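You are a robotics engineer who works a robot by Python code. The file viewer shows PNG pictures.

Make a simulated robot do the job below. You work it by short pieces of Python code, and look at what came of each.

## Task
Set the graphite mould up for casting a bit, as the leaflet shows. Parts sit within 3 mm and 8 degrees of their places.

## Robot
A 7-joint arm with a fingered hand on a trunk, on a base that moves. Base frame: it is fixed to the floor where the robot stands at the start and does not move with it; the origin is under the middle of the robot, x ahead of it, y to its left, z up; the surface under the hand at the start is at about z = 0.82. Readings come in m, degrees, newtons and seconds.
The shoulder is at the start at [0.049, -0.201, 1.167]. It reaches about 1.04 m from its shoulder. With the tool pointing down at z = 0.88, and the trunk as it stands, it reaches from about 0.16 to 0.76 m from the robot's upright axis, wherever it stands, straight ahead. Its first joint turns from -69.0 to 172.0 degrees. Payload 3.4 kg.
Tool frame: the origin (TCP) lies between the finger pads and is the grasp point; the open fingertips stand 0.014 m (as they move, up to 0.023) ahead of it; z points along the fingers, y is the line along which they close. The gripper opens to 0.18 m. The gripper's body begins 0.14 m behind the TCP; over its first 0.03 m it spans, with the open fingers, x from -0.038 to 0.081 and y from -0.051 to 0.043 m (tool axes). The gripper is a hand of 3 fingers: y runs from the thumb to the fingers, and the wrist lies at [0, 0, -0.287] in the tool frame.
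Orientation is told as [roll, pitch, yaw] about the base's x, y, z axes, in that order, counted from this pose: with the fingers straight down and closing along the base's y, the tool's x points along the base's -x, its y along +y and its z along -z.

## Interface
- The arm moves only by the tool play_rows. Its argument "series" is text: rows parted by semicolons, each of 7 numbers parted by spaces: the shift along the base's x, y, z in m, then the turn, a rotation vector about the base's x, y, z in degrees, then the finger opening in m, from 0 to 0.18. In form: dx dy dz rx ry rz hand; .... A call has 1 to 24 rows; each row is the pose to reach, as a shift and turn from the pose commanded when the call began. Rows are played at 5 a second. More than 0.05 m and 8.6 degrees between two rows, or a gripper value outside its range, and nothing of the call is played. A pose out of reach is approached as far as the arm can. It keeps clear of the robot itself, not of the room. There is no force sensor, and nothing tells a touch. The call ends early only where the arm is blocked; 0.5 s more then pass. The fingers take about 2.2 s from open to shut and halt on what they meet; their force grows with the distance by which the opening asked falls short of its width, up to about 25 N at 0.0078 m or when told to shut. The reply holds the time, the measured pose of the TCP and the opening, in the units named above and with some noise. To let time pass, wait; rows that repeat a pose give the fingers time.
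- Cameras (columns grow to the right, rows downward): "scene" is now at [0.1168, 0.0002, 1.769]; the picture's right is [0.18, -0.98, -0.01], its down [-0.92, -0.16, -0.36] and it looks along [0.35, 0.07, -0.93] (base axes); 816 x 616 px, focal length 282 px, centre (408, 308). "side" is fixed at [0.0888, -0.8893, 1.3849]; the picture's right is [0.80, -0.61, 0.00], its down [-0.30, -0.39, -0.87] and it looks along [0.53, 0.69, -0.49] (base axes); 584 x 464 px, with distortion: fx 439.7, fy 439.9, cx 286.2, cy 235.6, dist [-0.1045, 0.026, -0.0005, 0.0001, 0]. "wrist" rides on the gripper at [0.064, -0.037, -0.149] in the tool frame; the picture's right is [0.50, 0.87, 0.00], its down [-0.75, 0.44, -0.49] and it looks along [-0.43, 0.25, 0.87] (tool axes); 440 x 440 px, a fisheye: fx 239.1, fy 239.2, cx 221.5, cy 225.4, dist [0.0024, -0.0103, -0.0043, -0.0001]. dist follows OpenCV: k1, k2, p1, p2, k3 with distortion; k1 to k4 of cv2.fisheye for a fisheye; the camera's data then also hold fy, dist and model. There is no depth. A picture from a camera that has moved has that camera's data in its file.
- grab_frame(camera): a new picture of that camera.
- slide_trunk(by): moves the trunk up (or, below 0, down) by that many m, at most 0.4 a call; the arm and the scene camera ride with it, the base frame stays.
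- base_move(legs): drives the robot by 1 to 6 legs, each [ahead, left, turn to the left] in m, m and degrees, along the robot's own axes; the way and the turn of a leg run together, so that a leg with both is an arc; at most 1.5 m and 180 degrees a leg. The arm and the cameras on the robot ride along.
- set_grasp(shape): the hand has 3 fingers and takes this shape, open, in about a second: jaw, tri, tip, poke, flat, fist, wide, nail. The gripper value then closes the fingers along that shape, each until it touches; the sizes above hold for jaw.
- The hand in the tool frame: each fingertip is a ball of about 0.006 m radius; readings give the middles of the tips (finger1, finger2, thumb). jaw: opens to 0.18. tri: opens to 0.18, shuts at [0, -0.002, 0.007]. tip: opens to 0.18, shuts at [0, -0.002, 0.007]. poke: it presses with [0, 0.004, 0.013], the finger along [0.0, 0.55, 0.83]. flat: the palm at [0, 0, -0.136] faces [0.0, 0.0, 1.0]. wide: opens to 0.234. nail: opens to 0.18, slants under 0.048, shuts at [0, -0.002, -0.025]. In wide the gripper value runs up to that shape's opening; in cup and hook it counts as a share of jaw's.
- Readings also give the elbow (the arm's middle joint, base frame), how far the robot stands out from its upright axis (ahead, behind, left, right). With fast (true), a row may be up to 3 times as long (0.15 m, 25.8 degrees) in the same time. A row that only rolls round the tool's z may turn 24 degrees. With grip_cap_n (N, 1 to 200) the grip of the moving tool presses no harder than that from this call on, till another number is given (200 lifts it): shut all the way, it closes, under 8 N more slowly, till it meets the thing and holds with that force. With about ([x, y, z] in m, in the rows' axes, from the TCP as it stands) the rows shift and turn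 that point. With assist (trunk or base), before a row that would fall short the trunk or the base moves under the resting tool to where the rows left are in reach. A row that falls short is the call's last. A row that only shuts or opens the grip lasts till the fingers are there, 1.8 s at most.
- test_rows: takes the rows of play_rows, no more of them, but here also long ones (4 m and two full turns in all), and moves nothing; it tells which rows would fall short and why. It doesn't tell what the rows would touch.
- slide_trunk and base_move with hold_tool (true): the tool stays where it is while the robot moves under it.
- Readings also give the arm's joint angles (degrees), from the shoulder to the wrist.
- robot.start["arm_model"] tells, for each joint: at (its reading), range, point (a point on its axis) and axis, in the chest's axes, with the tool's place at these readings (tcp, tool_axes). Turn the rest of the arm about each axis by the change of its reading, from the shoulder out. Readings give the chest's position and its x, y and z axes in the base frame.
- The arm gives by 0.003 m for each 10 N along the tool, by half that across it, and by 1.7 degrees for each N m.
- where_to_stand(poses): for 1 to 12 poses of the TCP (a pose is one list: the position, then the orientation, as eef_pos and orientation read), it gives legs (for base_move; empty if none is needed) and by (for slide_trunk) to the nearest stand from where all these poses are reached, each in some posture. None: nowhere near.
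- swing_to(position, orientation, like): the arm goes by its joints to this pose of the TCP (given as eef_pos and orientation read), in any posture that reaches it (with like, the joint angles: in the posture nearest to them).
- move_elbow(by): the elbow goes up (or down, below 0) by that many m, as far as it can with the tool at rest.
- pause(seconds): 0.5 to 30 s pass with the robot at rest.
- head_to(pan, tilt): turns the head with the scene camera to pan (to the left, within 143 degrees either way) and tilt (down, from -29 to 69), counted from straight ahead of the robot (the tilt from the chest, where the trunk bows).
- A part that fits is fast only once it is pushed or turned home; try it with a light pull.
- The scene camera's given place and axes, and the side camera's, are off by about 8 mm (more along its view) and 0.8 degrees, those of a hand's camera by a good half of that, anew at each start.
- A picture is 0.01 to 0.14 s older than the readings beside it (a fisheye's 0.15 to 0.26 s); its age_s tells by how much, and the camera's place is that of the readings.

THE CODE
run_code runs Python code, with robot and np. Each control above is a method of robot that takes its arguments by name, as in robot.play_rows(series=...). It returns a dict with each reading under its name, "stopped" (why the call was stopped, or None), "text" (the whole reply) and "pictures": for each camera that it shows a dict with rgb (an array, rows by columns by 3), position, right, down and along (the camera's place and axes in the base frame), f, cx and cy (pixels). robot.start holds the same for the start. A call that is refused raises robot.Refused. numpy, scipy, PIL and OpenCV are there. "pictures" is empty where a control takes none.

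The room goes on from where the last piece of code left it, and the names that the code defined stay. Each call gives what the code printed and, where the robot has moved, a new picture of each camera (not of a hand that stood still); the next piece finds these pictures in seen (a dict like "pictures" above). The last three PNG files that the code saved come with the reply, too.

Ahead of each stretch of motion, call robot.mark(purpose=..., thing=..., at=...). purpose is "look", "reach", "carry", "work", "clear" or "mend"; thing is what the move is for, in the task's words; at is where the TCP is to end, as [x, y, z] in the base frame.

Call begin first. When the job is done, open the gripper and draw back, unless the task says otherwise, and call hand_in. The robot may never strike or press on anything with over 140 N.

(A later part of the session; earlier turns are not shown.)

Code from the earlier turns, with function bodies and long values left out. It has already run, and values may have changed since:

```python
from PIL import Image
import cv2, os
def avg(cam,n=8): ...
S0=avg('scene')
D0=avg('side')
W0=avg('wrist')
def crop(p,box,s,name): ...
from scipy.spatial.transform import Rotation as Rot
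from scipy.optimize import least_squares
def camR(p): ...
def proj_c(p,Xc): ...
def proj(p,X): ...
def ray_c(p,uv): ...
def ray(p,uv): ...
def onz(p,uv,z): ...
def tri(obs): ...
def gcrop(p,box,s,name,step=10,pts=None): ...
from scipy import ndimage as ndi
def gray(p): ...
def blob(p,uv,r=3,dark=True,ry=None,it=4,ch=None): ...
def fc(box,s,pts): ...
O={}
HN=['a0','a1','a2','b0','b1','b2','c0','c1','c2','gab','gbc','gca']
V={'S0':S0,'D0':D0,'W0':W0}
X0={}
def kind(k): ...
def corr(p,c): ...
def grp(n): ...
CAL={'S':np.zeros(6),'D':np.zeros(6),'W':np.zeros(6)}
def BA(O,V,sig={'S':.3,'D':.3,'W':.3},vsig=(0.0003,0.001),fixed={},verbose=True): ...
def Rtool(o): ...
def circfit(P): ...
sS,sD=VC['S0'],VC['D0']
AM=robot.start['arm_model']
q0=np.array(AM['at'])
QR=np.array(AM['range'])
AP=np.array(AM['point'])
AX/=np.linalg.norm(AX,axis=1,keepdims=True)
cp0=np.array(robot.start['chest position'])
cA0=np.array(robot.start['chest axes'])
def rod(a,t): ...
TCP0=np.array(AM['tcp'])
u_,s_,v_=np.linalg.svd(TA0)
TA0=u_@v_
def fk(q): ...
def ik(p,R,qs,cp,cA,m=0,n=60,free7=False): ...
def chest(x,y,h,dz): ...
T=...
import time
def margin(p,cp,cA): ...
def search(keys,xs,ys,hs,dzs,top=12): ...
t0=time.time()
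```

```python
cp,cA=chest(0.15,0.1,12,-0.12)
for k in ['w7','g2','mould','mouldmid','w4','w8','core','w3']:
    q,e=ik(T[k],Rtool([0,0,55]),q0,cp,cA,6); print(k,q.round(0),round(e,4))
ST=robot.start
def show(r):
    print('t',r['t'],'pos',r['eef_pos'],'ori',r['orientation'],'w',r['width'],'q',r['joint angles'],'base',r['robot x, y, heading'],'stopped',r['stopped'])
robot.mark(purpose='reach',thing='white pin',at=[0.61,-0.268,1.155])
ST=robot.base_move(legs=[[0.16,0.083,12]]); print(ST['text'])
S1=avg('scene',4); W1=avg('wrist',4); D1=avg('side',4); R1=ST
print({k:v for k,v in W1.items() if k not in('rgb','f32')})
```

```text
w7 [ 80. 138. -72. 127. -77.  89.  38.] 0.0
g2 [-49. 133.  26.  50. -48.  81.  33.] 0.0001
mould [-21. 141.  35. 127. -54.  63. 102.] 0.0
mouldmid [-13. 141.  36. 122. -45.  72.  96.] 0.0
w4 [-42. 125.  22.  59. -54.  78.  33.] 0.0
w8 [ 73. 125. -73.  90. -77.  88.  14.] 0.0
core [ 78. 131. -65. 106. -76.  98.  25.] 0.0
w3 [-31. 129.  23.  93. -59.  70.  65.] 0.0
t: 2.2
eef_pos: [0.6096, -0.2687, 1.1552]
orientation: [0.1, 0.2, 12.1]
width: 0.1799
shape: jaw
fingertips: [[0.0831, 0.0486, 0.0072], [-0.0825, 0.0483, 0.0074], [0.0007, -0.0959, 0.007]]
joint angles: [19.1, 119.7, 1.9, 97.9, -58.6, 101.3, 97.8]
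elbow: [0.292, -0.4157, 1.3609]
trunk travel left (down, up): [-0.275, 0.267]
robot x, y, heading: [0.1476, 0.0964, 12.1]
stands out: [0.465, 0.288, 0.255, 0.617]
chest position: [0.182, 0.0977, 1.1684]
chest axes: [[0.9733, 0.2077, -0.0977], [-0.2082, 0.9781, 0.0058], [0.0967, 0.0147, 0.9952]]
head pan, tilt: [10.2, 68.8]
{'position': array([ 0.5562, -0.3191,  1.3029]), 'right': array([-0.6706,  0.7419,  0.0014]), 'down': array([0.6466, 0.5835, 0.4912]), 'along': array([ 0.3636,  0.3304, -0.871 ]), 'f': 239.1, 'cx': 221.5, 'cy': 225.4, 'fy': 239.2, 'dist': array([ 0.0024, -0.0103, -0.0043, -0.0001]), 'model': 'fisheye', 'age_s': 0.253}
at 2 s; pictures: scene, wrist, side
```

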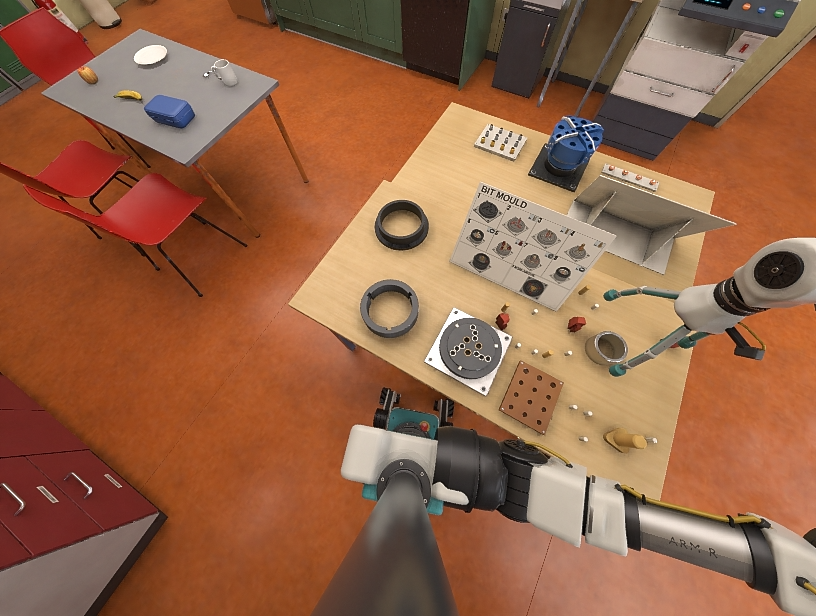

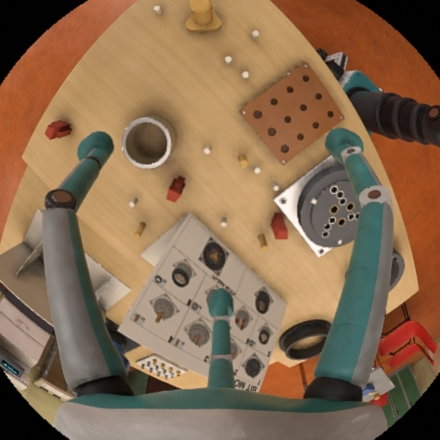

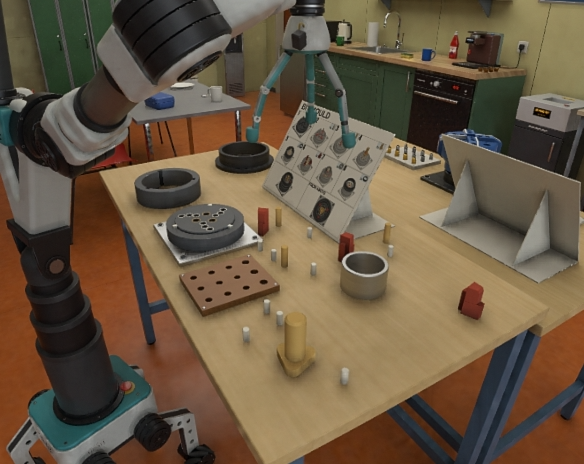

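```python
robot.mark(purpose='reach',thing='white pin',at=[0.61,-0.268,1.035])
ST=robot.slide_trunk(by=-0.12); print(ST['text'])
S2=avg('scene',6); W2=avg('wrist',6); D2=avg('side',4); R2=ST
gcrop(W2,(0,0,440,440),3,'a.png',step=20)
```

```text
t: 4.4
eef_pos: [0.6105, -0.2691, 1.0364]
orientation: [0.2, 0.1, 12.1]
width: 0.1799
shape: jaw
fingertips: [[0.0831, 0.0486, 0.0072], [-0.0825, 0.0483, 0.0074], [0.0007, -0.0959, 0.007]]
joint angles: [42.0, 128.4, -14.1, 104.4, -52.7, 96.7, 92.7]
elbow: [0.2784, -0.3939, 1.2668]
trunk travel left (down, up): [-0.155, 0.387]
robot x, y, heading: [0.1478, 0.0962, 12.1]
stands out: [0.466, 0.288, 0.255, 0.601]
chest position: [0.2318, 0.1106, 1.0491]
chest axes: [[0.9425, 0.202, -0.2663], [-0.208, 0.9781, 0.0057], [0.2617, 0.05, 0.9639]]
head pan, tilt: [10.2, 68.8]
at 4 s; pictures: scene, wrist, side, a.png
```

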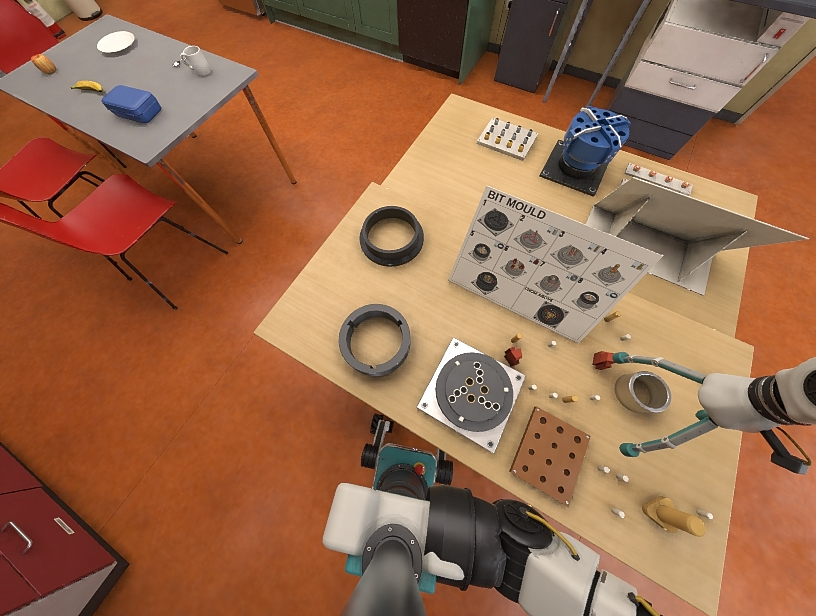

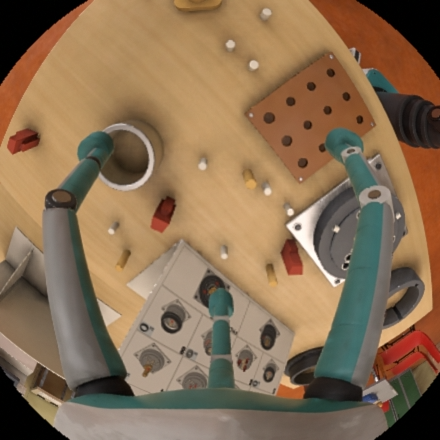

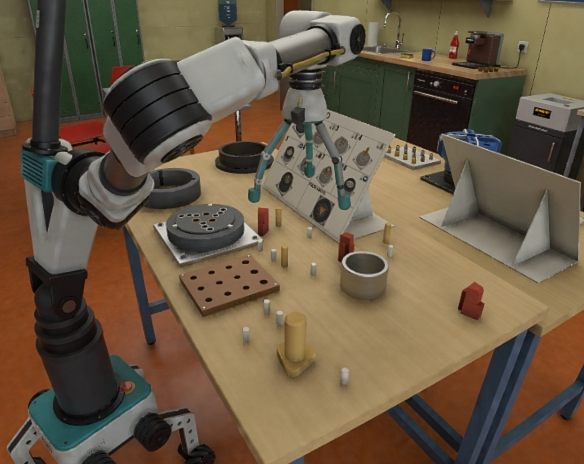

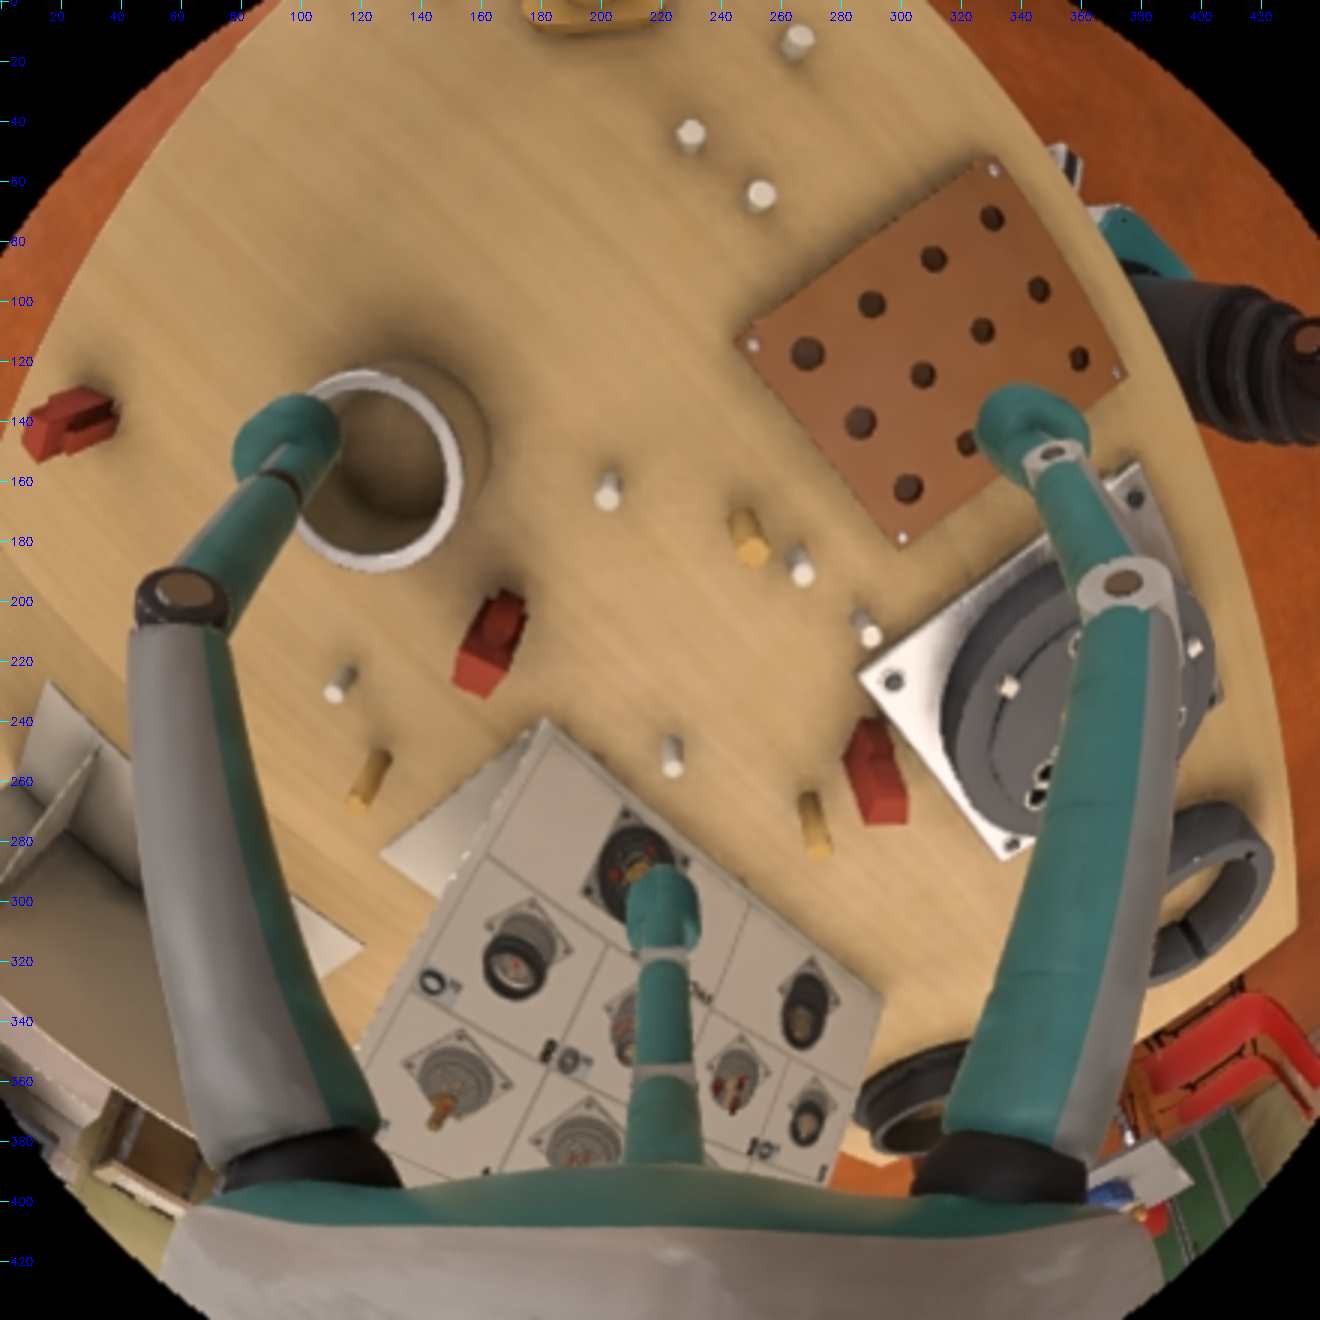

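```python
def rect(p,c,half=0.02,res=0.0002,order=3):
    n=int(round(2*half/res))+1; s=np.linspace(half,-half,n)
    Xg,Yg=np.meshgrid(c[0]+s,c[1]+s,indexing='ij')  # rows: -x, cols: -y
    uv=proj(p,np.c_[Xg.ravel(),Yg.ravel(),np.full(Xg.size,c[2])]).astype(np.float32)
    return cv2.remap(p.get('f32',p['rgb']).astype(np.float32),uv[:,0].reshape(n,n),uv[:,1].reshape(n,n),cv2.INTER_CUBIC)
def pxsize(p,c):
    a=proj(p,[c,c+np.array([.001,0,0]),c+np.array([0,.001,0])]); J=(a[1:]-a[0]); s=np.linalg.svd(J)[1]; return 0.001/np.sqrt(s[0]*s[1])
def disc(p,c,r,sign,search=0.004,w=(1/3,1/3,1/3),pw=1.0):
    # finds a disc of radius r on the level plane through c ; sign +1: brighter inside
    c=np.array(c,float); res=0.0002; d=max(0.7*pxsize(p,c),0.0006); half=r+d+search+0.002; half=round(half/res)*res
    g=rect(p,c,half,res)@np.array(w,np.float32); n=g.shape[0]; m=(n-1)/2
    th=np.linspace(0,2*np.pi,48,endpoint=False); cs,sn=np.cos(th),np.sin(th)
    def sc(i,j):
        i=np.asarray(i)[...,None];j=np.asarray(j)[...,None]
        a=ndi.map_coordinates(g,[m+i+cs*(r-d)/res,m+j+sn*(r-d)/res],order=1); b=ndi.map_coordinates(g,[m+i+cs*(r+d)/res,m+j+sn*(r+d)/res],order=1)
        v=sign*(a-b); return (np.sign(v)*np.abs(v)**pw).mean(-1)
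    k=np.arange(-int(search/res),int(search/res)+1); I,J=np.meshgrid(k,k,indexing='ij'); S=sc(I,J); i,j=np.unravel_index(S.argmax(),S.shape)
    k2=np.linspace(-1,1,9); I2,J2=np.meshgrid(k[i]+k2,k[j]+k2,indexing='ij'); S=sc(I2,J2); i,j=np.unravel_index(S.argmax(),S.shape)
    return c+np.array([-I2[i,j]*res,-J2[i,j]*res,0]),float(S.max())
def feat(n):
    g=grp(n)
    if g=='rack': return (0.0075 if int(n[1:])<3 else 0.0062,-1,(1,0,0),1)
    if g=='mould': return (0.0075 if n[0]=='g' else 0.0062,-1,(.5,.3,.2),1)
    if g=='wtop': return (0.005,1,(0.2,0.2,0.6),.5)
    if g=='gtop': return (0.0065,1,(1,0,0),.5)
    if n[0]=='k': return (0.004,1,(1/3,1/3,1/3),1)
def measure(k,p,names,search=0.004,name=None):
    q=corr(p,CAL[k[0]]); V[k]=p; tiles=[]
    for n in names:
        r,s,w,pw=feat(n); c,score=disc(q,X0[n],r,s,search,w,pw); O[n][k]=proj(q,c)[0]
        t=np.ascontiguousarray(np.clip(rect(q,c,0.015,0.0002),0,255).astype(np.uint8)); cv2.circle(t,(75,75),int(r/0.0002),(0,255,0),1)
        cv2.putText(t,'%s %.1f %.1f'%(n,*((c-X0[n])[:2]*1000)),(2,12),0,.42,(0,0,255),1); tiles.append(t)
    while len(tiles)%9: tiles.append(np.zeros_like(tiles[0]))
    im=np.vstack([np.hstack(tiles[i:i+9]) for i in range(0,len(tiles),9)])
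    if name: Image.fromarray(im).save(name)
    return im
RK=['r%d'%i for i in range(12)]; WP=['w%d'%i for i in range(9)]
a=measure('W1',W1,RK+HN+WP,0.007,'a.png')
a=measure('W2',W2,[r for r in RK if r!='r3']+WP[:8],0.007,'b.png')
a=measure('S2',S2,RK+HN+WP,0.007,'c.png')
```

```text
at 4 s; pictures: a.png, b.png, c.png
```

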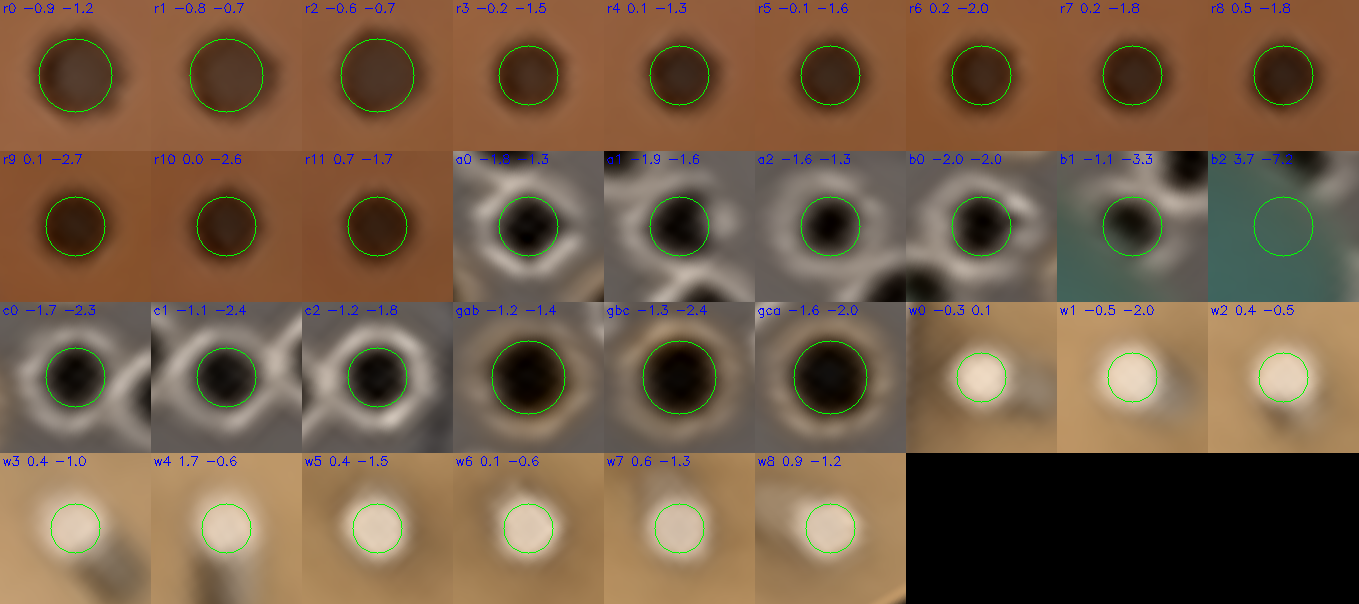

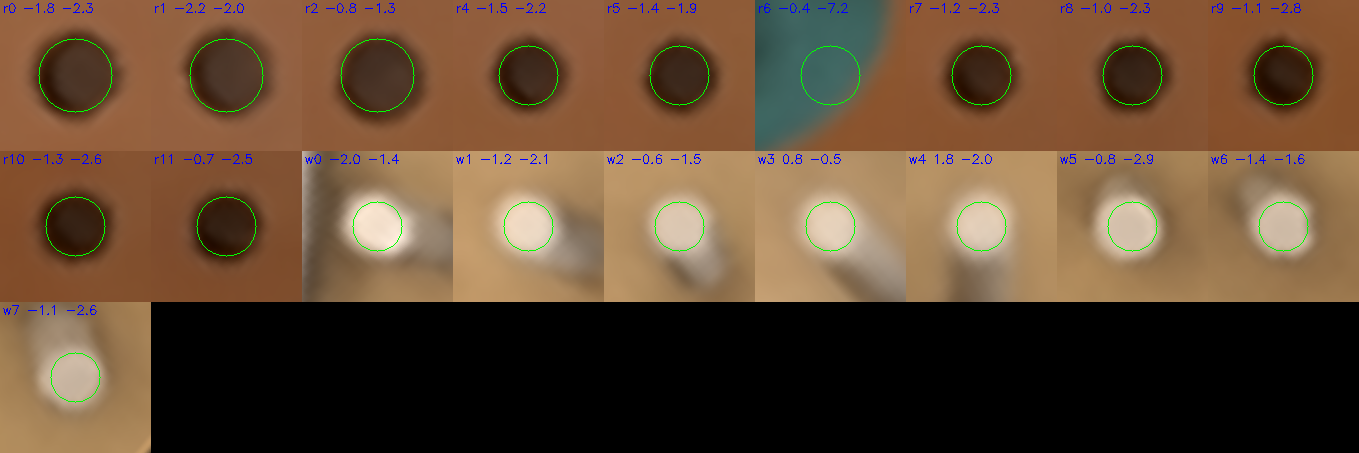

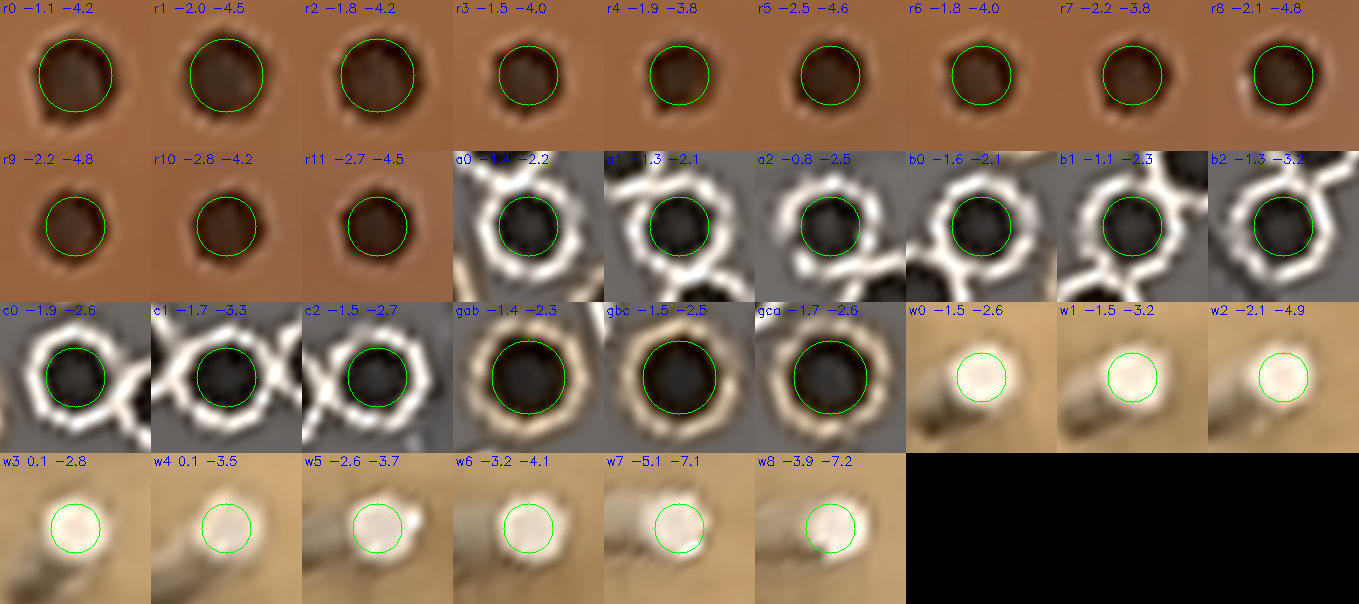

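```python
def feat(n):
    g=grp(n)
    if g=='rack': return (0.0085 if int(n[1:])<3 else 0.007,-1,(1,0,0),1)
    if g=='mould': return (0.0078 if n[0]=='g' else 0.0063,-1,(.5,.3,.2),1)
    if g=='wtop': return (0.006,1,(0.2,0.2,0.6),.5)
    if g=='gtop': return (0.0075,1,(1,0,0),.5)
    if n[0]=='k': return (0.004,1,(1/3,1/3,1/3),1)
for n,k in [('b1','W1'),('b2','W1'),('r6','W2')]: O[n].pop(k)
VC=BA(O,V,verbose=False)
def remeasure(keys,search=0.002):
    for k in keys:
        for n in O:
            if k in O[n] and feat(n):
                r,s,w,pw=feat(n); c,sc=disc(VC[k],X0[n],r,s,search,w,pw); O[n][k]=proj(VC[k],c)[0]
for n in ['g0','g1','g2']:
    for k in ['W1','W2','S2']:
        if not(n=='g2' and k=='S2'): O[n][k]=None
V['S1']=S1
for n in RK+HN+WP[:8]: O[n]['S1']=None
VC['S1']=corr(S1,CAL['S'])
remeasure(['S1'],0.005)
remeasure(['W0','W1','W2','S2','S0'])
VC=BA(O,V)
for n in X0: print(n,X0[n])
def leafrect(p,res=0.0004):
    TL,TR,BL=LF; ex=(TR-TL); W=np.linalg.norm(ex); ex/=W; ey=BL-TL; ey-=ex*(ey@ex); H=np.linalg.norm(ey); ey/=H
    a,b=np.meshgrid(np.arange(-.01,W+.01,res),np.arange(-.01,H+.01,res)); X=TL+a.reshape(-1,1)*ex+b.reshape(-1,1)*ey
    uv=proj(p,X).astype(np.float32)
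    return np.clip(cv2.remap(p['f32'].astype(np.float32),uv[:,0].reshape(a.shape),uv[:,1].reshape(a.shape),cv2.INTER_LANCZOS4),0,255).astype(np.uint8)
sS,sD=VC['S0'],VC['D0']
LF=[tri([(sS,a),(sD,b)]) for a,b in zip(fc((390,135),9,[(120,33),(1242,260),(42,795)]),fc((255,95),7,[(331,37),(982,275),(50,640)]))]; print(LF)
Image.fromarray(leafrect(VC['S2'],0.00033)).save('a.png'); Image.fromarray(leafrect(VC['W2'],0.00033)).save('b.png')
```

```text
D0 rms 0.12 worst w4 0.4 dv [ 0.  0.  0. -0.  0. -0.]
S0 rms 0.11 worst ka 0.4 dv [ 0.  -0.   0.  -0.3  0.2  0.1]
S1 rms 0.08 worst r0 0.4 dv [-0.   0.  -0.  -0.2 -0.   0. ]
S2 rms 0.12 worst w7 0.4 dv [-0.  -0.  -0.   0.6 -0.2 -0.1]
W0 rms 0.15 worst blank 0.6 dv [ 0.1  0.1 -0.1 -0.6 -0.  -0.1]
W1 rms 0.11 worst w0 0.4 dv [-0.  -0.1 -0.1  0.8 -0.3  0.6]
W2 rms 0.1 worst w0 0.3 dv [ 0.   0.   0.1 -0.2  0.3 -0.3]
S [ 5.4  6.7 10.8] [ 0.29 -0.95  0.05]
D [ 5.   4.8 -0. ] [-0.24  0.13 -0.11]
W [ 2.7  2.5 -3. ] [-0.31 -0.04  0.41]
r0 [ 0.5361 -0.1583  0.8286]
r1 [ 0.5306 -0.2029  0.8286]
r2 [ 0.5249 -0.2476  0.8286]
r3 [ 0.4945 -0.153   0.8286]
r4 [ 0.4887 -0.1977  0.8286]
r5 [ 0.4833 -0.2424  0.8286]
r6 [ 0.4526 -0.1479  0.8286]
r7 [ 0.4471 -0.1926  0.8286]
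r8 [ 0.4415 -0.2374  0.8286]
r9 [ 0.4108 -0.1425  0.8286]
r10 [ 0.4053 -0.1872  0.8286]
r11 [ 0.3998 -0.2318  0.8286]
a0 [0.5656 0.0299 0.8651]
a1 [0.5835 0.0349 0.8651]
a2 [0.5989 0.0473 0.8651]
b0 [0.5254 0.0603 0.8651]
b1 [0.5118 0.0729 0.8651]
b2 [0.4931 0.0802 0.8651]
c0 [0.5191 0.0101 0.8651]
c1 [ 0.5145 -0.0082  0.8651]
c2 [ 0.5179 -0.0281  0.8651]
gab [0.5511 0.0524 0.8651]
gbc [0.5127 0.0362 0.8651]
gca [0.5461 0.0111 0.8651]
ka [0.5859 0.0957 0.8656]
kb [0.4571 0.0427 0.8652]
kc [ 0.5673 -0.0419  0.8656]
w0 [ 0.6077 -0.1137  0.84  ]
w1 [ 0.6083 -0.1698  0.84  ]
w2 [ 0.6453 -0.2725  0.84  ]
w3 [ 0.7475 -0.1368  0.84  ]
g0 [ 0.6127 -0.2064  0.8656]
g1 [ 0.722  -0.036   0.8656]
w4 [ 0.8453 -0.3259  0.84  ]
w5 [ 0.4835 -0.3188  0.84  ]
w6 [ 0.4823 -0.3631  0.84  ]
w7 [ 0.4055 -0.3633  0.84  ]
w8 [ 0.4797 -0.5463  0.84  ]
g2 [ 0.8886 -0.275   0.8656]
core [ 0.4438 -0.4604  0.9101]
blank [ 0.7003 -0.3742  0.8705]
[array([0.9805, 0.1877, 1.0797]), array([ 0.9324, -0.2287,  1.0779]), array([0.8322, 0.2053, 0.8184])]
at 4 s; pictures: a.png, b.png
```

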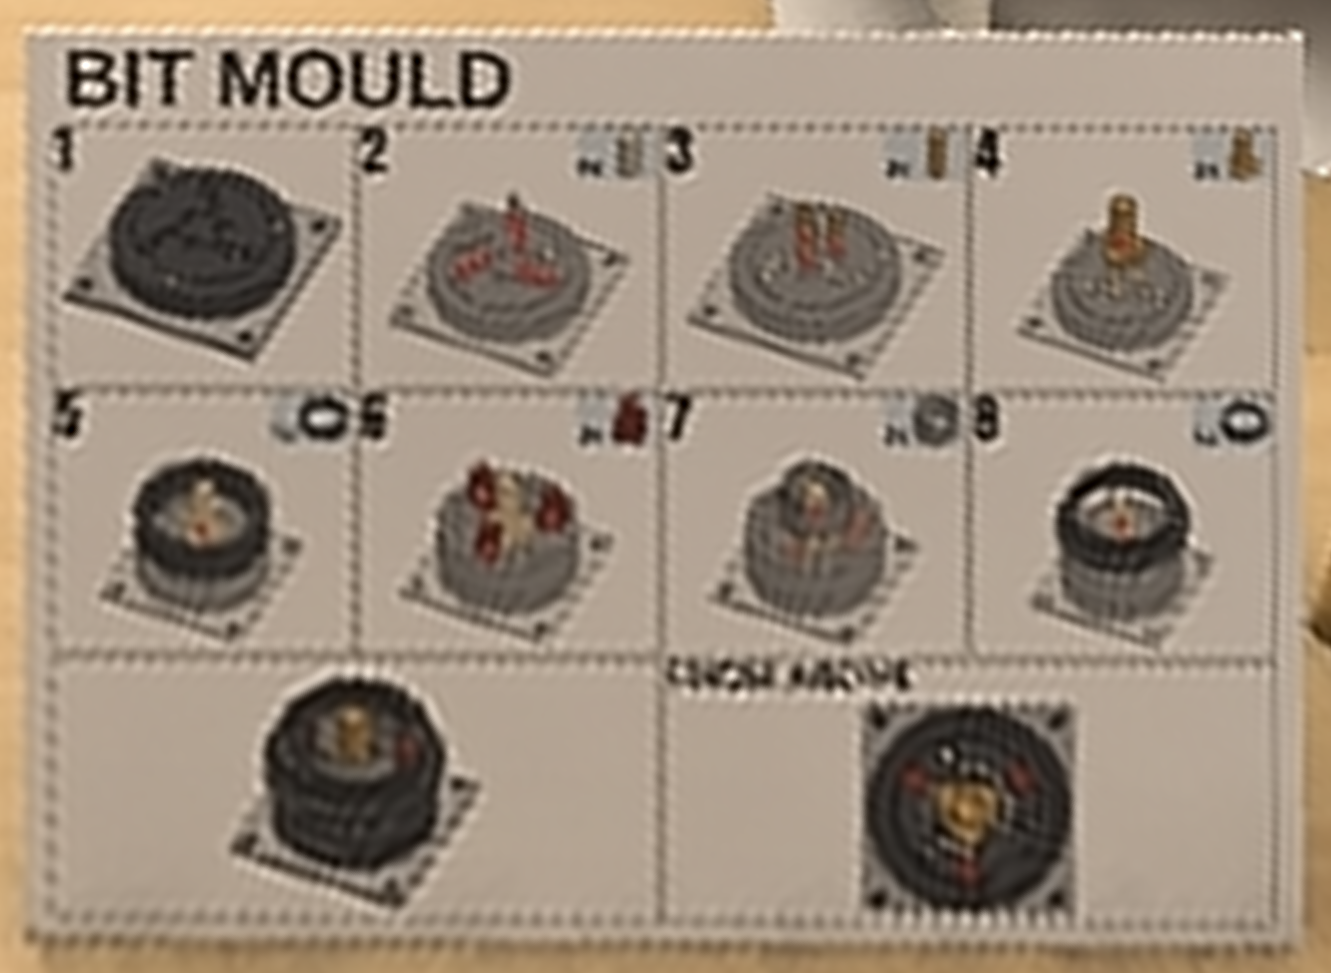

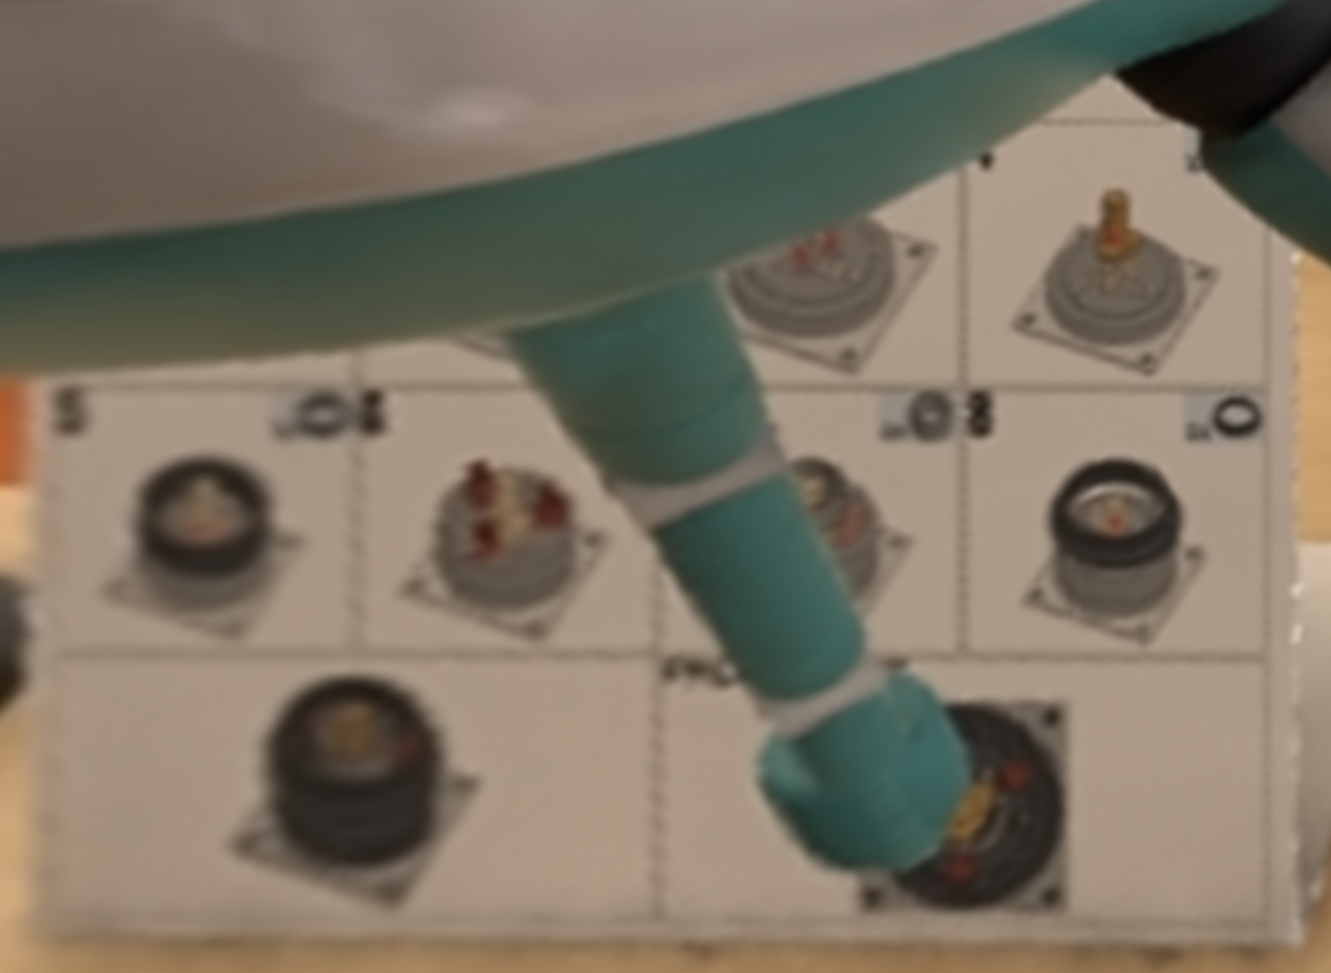

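```python
from scipy.spatial.transform import Slerp
CMD={'p':np.array(ST['eef_pos'],float),'R':Rtool(ST['orientation']),'w':0.18}
def Ry(yaw): return Rtool([0,0,yaw])
def rows_text(rows):
    out=[]
    for p,R,w in rows:
        d=np.array(p)-CMD['p']; rv=np.degrees(Rot.from_matrix(R@CMD['R'].T).as_rotvec())
        out.append('%.5f %.5f %.5f %.3f %.3f %.3f %.4f'%(*d,*rv,w))
    return '; '.join(out)
LOG=[]
def play(rows,quiet=False,**kw):
    global ST
    for i in range(0,len(rows),24):
        part=rows[i:i+24]
        ST=robot.play_rows(series=rows_text(part),**kw)
        CMD['p']=np.array(part[-1][0],float); CMD['R']=part[-1][1]; CMD['w']=part[-1][2]
        LOG.append((dict(CMD),{k:v for k,v in ST.items() if k!='pictures'}))
        if not quiet or ST['stopped']: show(ST); print('   err mm',((np.array(ST['eef_pos'])-CMD['p'])*1000).round(1),'deg',np.degrees(Rot.from_matrix(Rtool(ST['orientation'])@CMD['R'].T).as_rotvec()).round(2))
        if ST['stopped']: print(ST['text']); raise RuntimeError('stopped')
    return ST
def test(rows): print(robot.test_rows(series=rows_text(rows[:24]))['text'])
def path(pts,R1=None,w1=None,vmax=0.04,acc=0.014,rmax=7.5,wspan=(0,1),rspan=(0,1),blend=0.03,n=None,start=None,vend=0):
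    # smooth path from the commanded pose through pts (corners rounded); step sizes are per row
    p0,R0,w0=start or (CMD['p'],CMD['R'],CMD['w'])
    R1=R0 if R1 is None else R1; w1=w0 if w1 is None else w1
    P=[np.array(p0,float)]+[np.array(p,float) for p in pts]; Q=[P[0]]
    for i in range(1,len(P)-1):
        a,b=P[i-1]-P[i],P[i+1]-P[i]; la,lb=np.linalg.norm(a),np.linalg.norm(b); bl=blend[i-1] if np.ndim(blend) else blend
        A=P[i]+a/la*min(bl,la*.5); B=P[i]+b/lb*min(bl,lb*.5)
        for t in np.linspace(0,1,12): Q.append((1-t)**2*A+2*t*(1-t)*P[i]+t*t*B)
    Q.append(P[-1]); Q=np.array(Q); s=np.r_[0,np.cumsum(np.linalg.norm(np.diff(Q,axis=0),axis=1))]; L=s[-1]
    rv=Rot.from_matrix(R1@R0.T).as_rotvec(); ang=np.degrees(np.linalg.norm(rv))
    def prof(n):
        k=np.arange(n)+.5; v=np.minimum(np.minimum(k*acc,(n-k)*acc*.7+vend),vmax); return v
    if n is None:
        n=1
        while prof(n).sum()<L: n+=1
        n=max(n,int(np.ceil(ang*1.25/rmax/(rspan[1]-rspan[0]))),int(np.ceil(abs(w1-w0)/0.016/(wspan[1]-wspan[0]))))
    v=prof(n); u=np.cumsum(v)/v.sum()*L; rows=[]
    def ease(x):
        x=np.clip(x,0,1); e=.2
        return x*x/(2*e*(1-e)) if x<e else (1-(1-x)**2/(2*e*(1-e)) if x>1-e else (x-e/2)/(1-e))
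    for i in range(n):
        t=(i+1)/n; p=np.array([np.interp(u[i],s,Q[:,j]) for j in range(3)])
        fr=ease((t-rspan[0])/(rspan[1]-rspan[0])); fw=np.clip((t-wspan[0])/(wspan[1]-wspan[0]),0,1)
        rows.append((p,Rot.from_rotvec(rv*fr).as_matrix()@R0,w0+(w1-w0)*fw))
    return rows
tg=np.r_[X0['w3'][:2],0.885]
rows=path([np.r_[tg[:2],0.96],tg],Ry(20),0.04,wspan=(0,.8),blend=0.06); print(len(rows)); test(rows)
robot.mark(purpose='reach',thing='white pin',at=tg.tolist())
play(rows); print(ST['fingertips'],ST['chest position'])
W3=avg('wrist',4); D3=avg('side',4); S3=avg('scene',4); R3=ST
gcrop(W3,(0,0,440,440),3,'a.png',step=20)
gcrop(W3,(160,160,290,290),8,'b.png',pts=proj(corr(W3,CAL['W']),np.r_[[X0['w3']],ST['eef_pos']+np.array(ST['fingertips'])@Rtool(ST['orientation']).T]))
gcrop(D3,(250,90,380,260),6,'c.png')
```

```text
11
every row is in reach
fingertips at the last pose, as now bent (base frame): [[0.651, -0.12, 0.878], [0.807, -0.063, 0.878], [0.778, -0.227, 0.879]]
t 7.9 pos [0.7442, -0.1366, 0.8859] ori [0.0, -0.2, 19.9] w 0.0393 q [-2.9, 134.0, 6.7, 103.0, -50.8, 67.9, 97.3] base [0.1477, 0.0962, 12.1] stopped None
   err mm [-3.3  0.2  0.9] deg [ 0.07 -0.19 -0.1 ]
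[[0.0232, 0.0132, 0.0068], [-0.0227, 0.0129, 0.0071], [0.0004, -0.0259, 0.0067]] [0.2334, 0.1113, 1.0491]
at 8 s; pictures: scene, wrist, side, a.png, b.png, c.png
```

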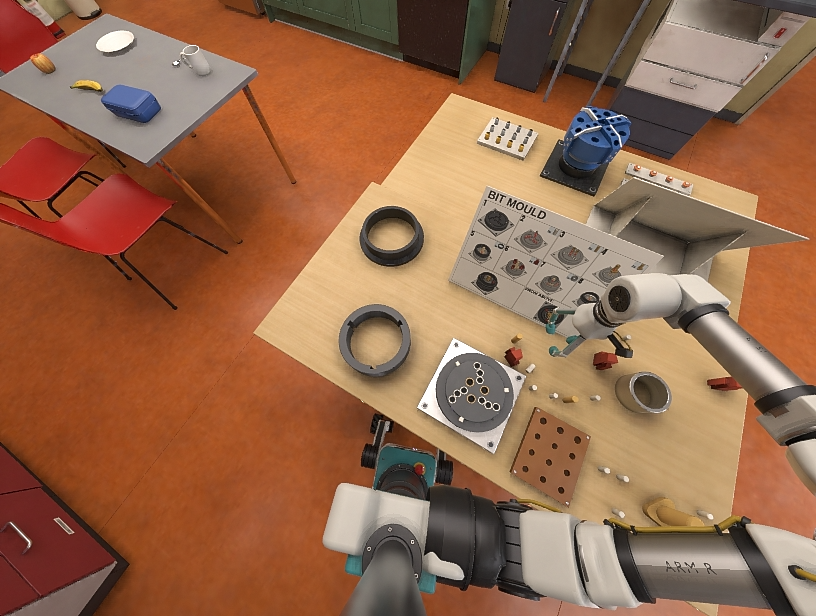

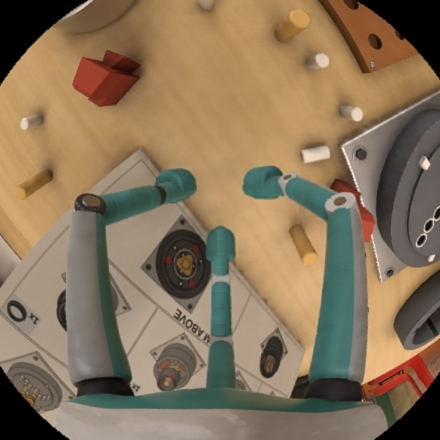

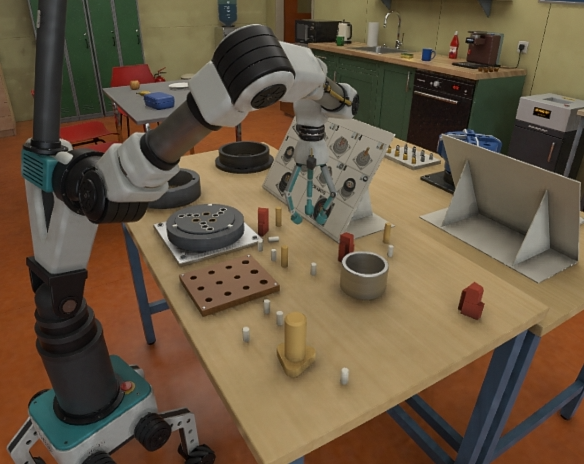

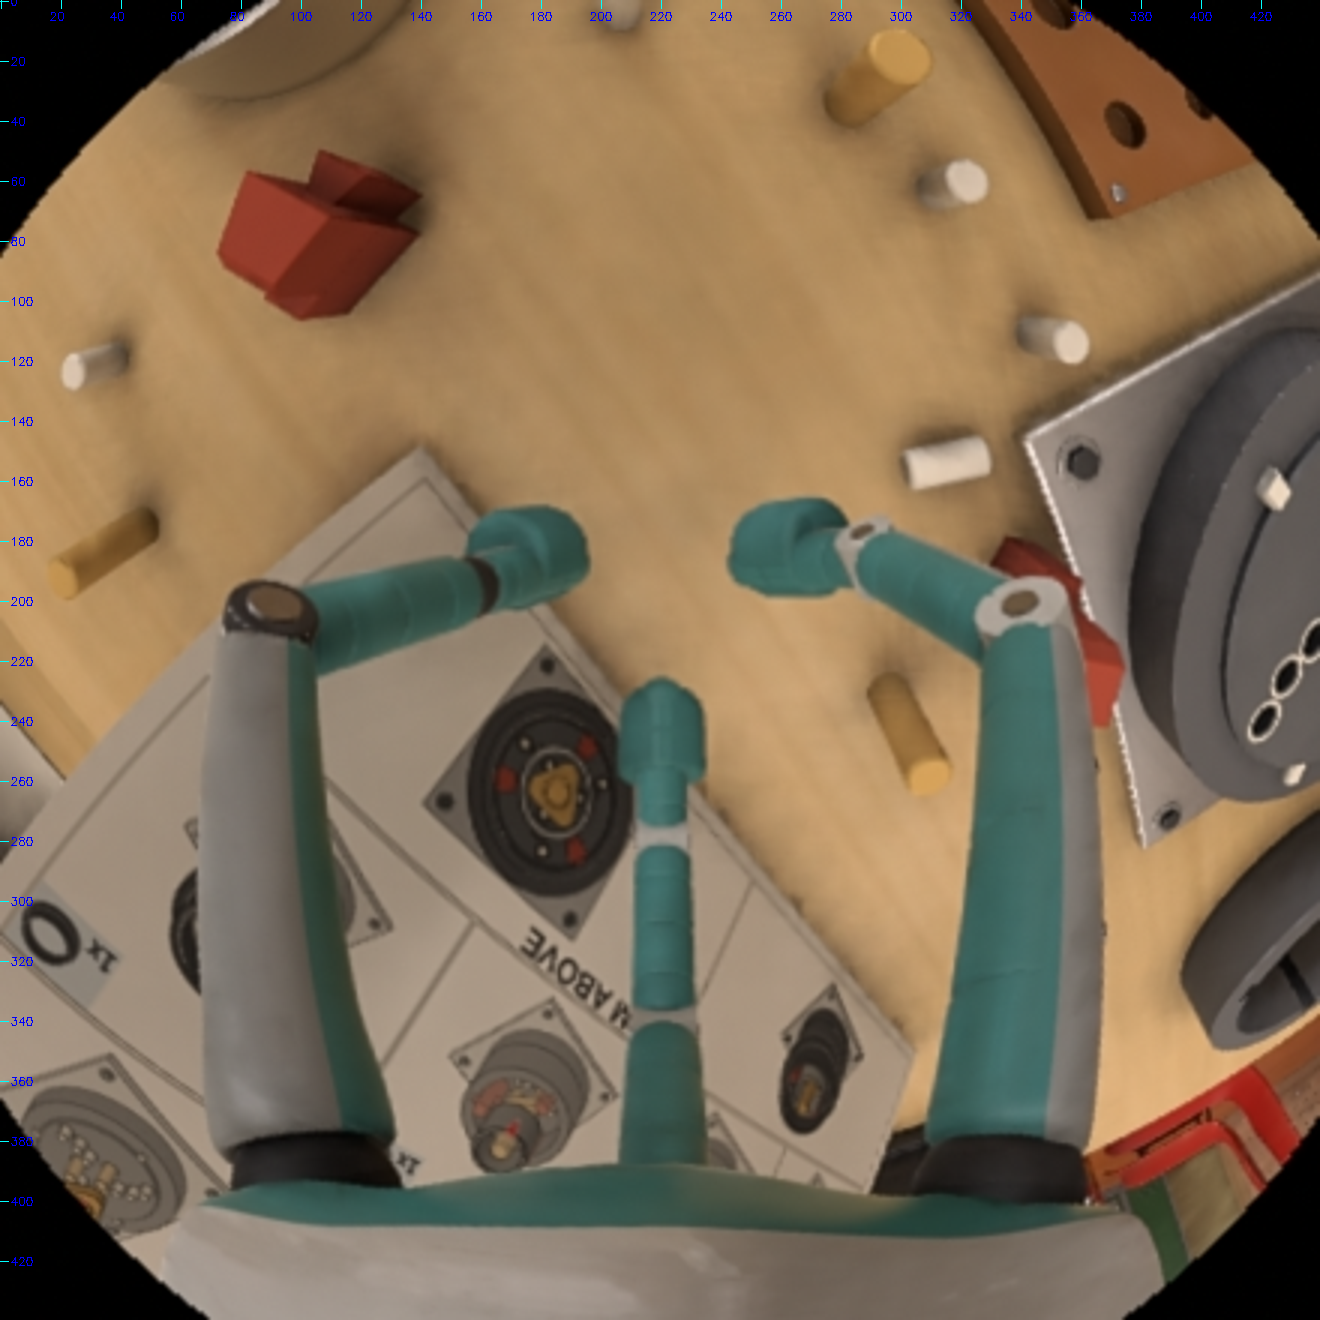

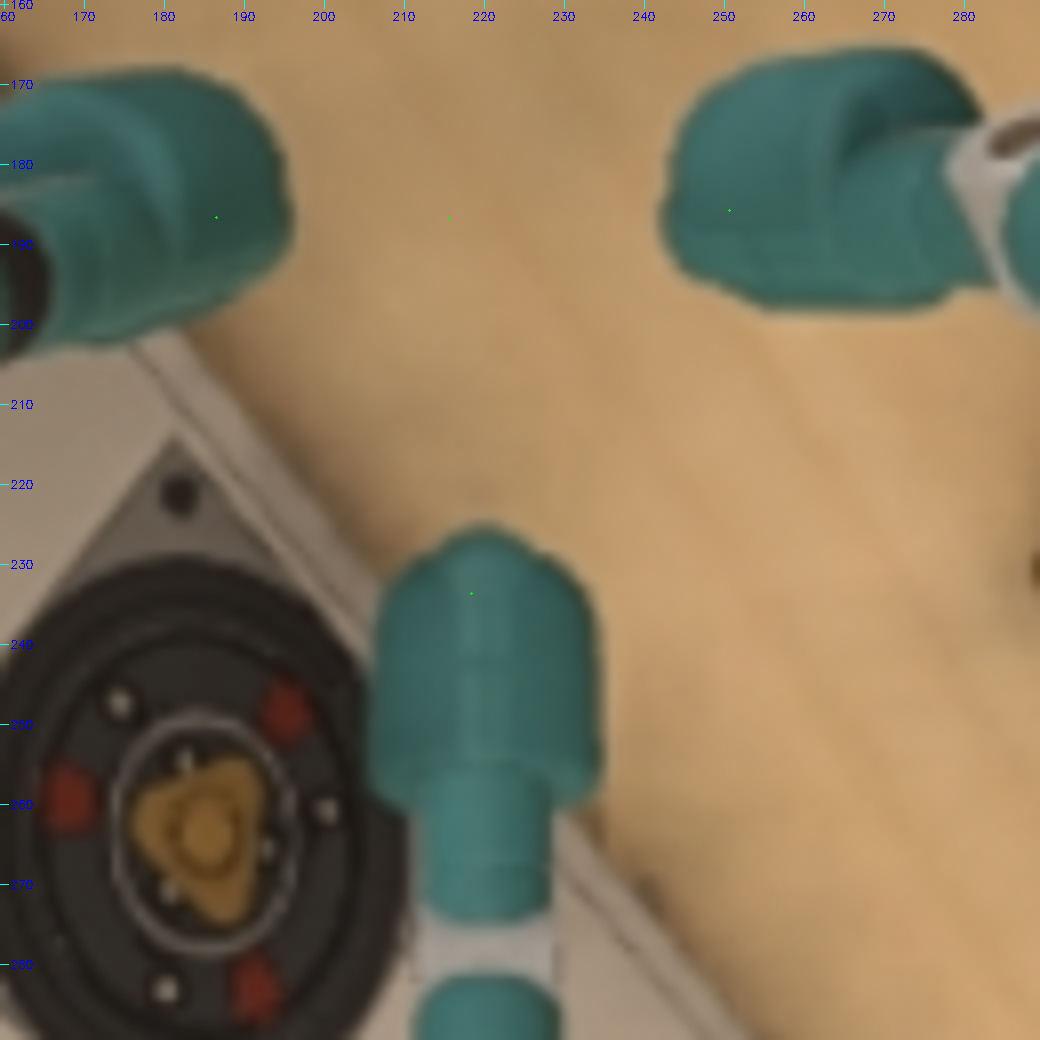

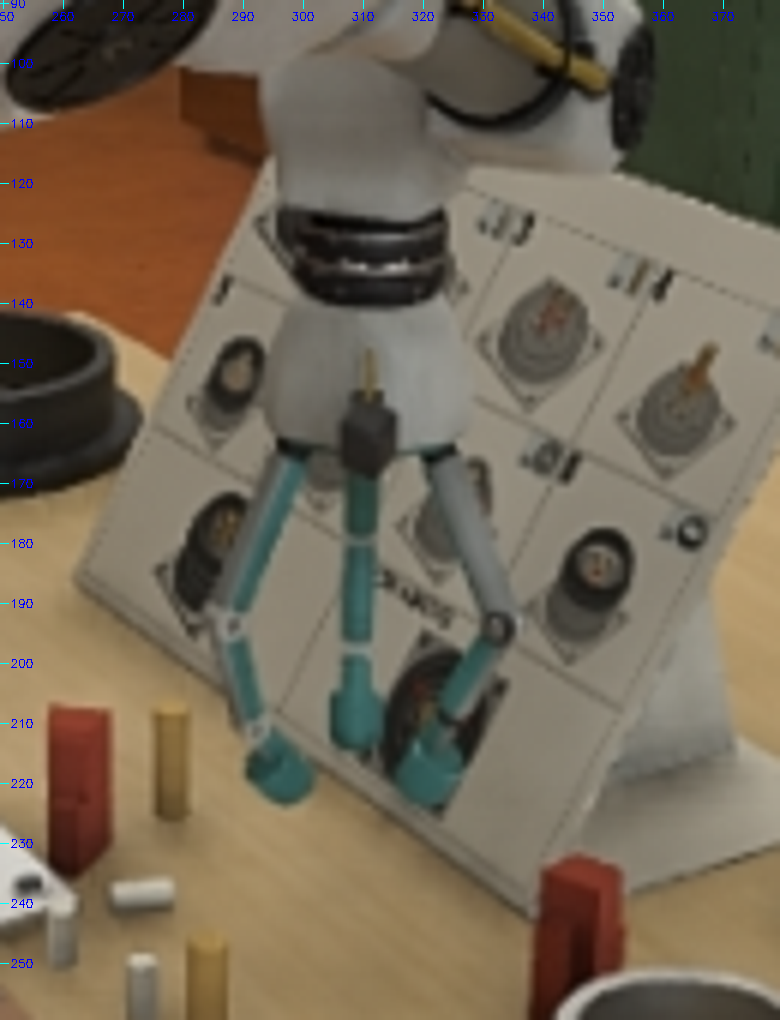

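```python
for p,R,w in rows: print(p,round(w,3),np.degrees(Rot.from_matrix(R@Ry(0).T).as_rotvec()).round(1))
print(R3['text'])
a=gcrop(S2,(440,290,680,420),5,None); b=gcrop(S3,(440,290,680,420),5,None); Image.fromarray(np.vstack([a,b])).save('a.png')
a=gcrop(D1,(240,180,420,290),6,None); b=gcrop(D3,(240,180,420,290),6,None); Image.fromarray(np.vstack([a,b])).save('b.png')
d=np.abs(D3['f32']-D1['f32']).max(2); Image.fromarray(np.clip(d*4,0,255).astype(np.uint8)).resize((1168,928)).save('c.png')
```

```text
[ 0.6147 -0.2651  1.0341] 0.164 [ 0.2  0.1 12.3]
[ 0.6272 -0.2529  1.0271] 0.148 [ 0.2  0.1 12.9]
[ 0.6481 -0.2327  1.0154] 0.132 [ 0.1  0.1 13.8]
[ 0.672  -0.2097  1.0021] 0.116 [ 0.1  0.1 14.7]
[ 0.6959 -0.1866  0.9888] 0.1 [ 0.1  0.1 15.6]
[ 0.7195 -0.1638  0.9745] 0.085 [ 0.1  0.1 16.5]
[ 0.7397 -0.1443  0.9526] 0.069 [ 0.1  0.  17.4]
[ 0.7474 -0.1369  0.9245] 0.053 [ 0.   0.  18.3]
[ 0.7475 -0.1368  0.9025] 0.04 [ 0.   0.  19.2]
[ 0.7475 -0.1368  0.8894] 0.04 [ 0.   0.  19.8]
[ 0.7475 -0.1368  0.885 ] 0.04 [-0. -0. 20.]
t: 7.9
eef_pos: [0.7442, -0.1366, 0.8859]
orientation: [0.0, -0.2, 19.9]
width: 0.0393
shape: jaw
fingertips: [[0.0232, 0.0132, 0.0068], [-0.0227, 0.0129, 0.0071], [0.0004, -0.0259, 0.0067]]
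joint angles: [-2.9, 134.0, 6.7, 103.0, -50.8, 67.9, 97.3]
elbow: [0.4607, -0.3224, 1.2892]
joints allow a turn about the tool's z of: [80.0, -280.0]
trunk travel left (down, up): [-0.155, 0.387]
robot x, y, heading: [0.1477, 0.0962, 12.1]
stands out: [0.599, 0.287, 0.255, 0.562]
chest position: [0.2334, 0.1113, 1.0491]
chest axes: [[0.9422, 0.2018, -0.2675], [-0.2081, 0.9781, 0.0051], [0.2627, 0.0508, 0.9636]]
head pan, tilt: [10.2, 68.8]
at 8 s; pictures: a.png, b.png, c.png
```

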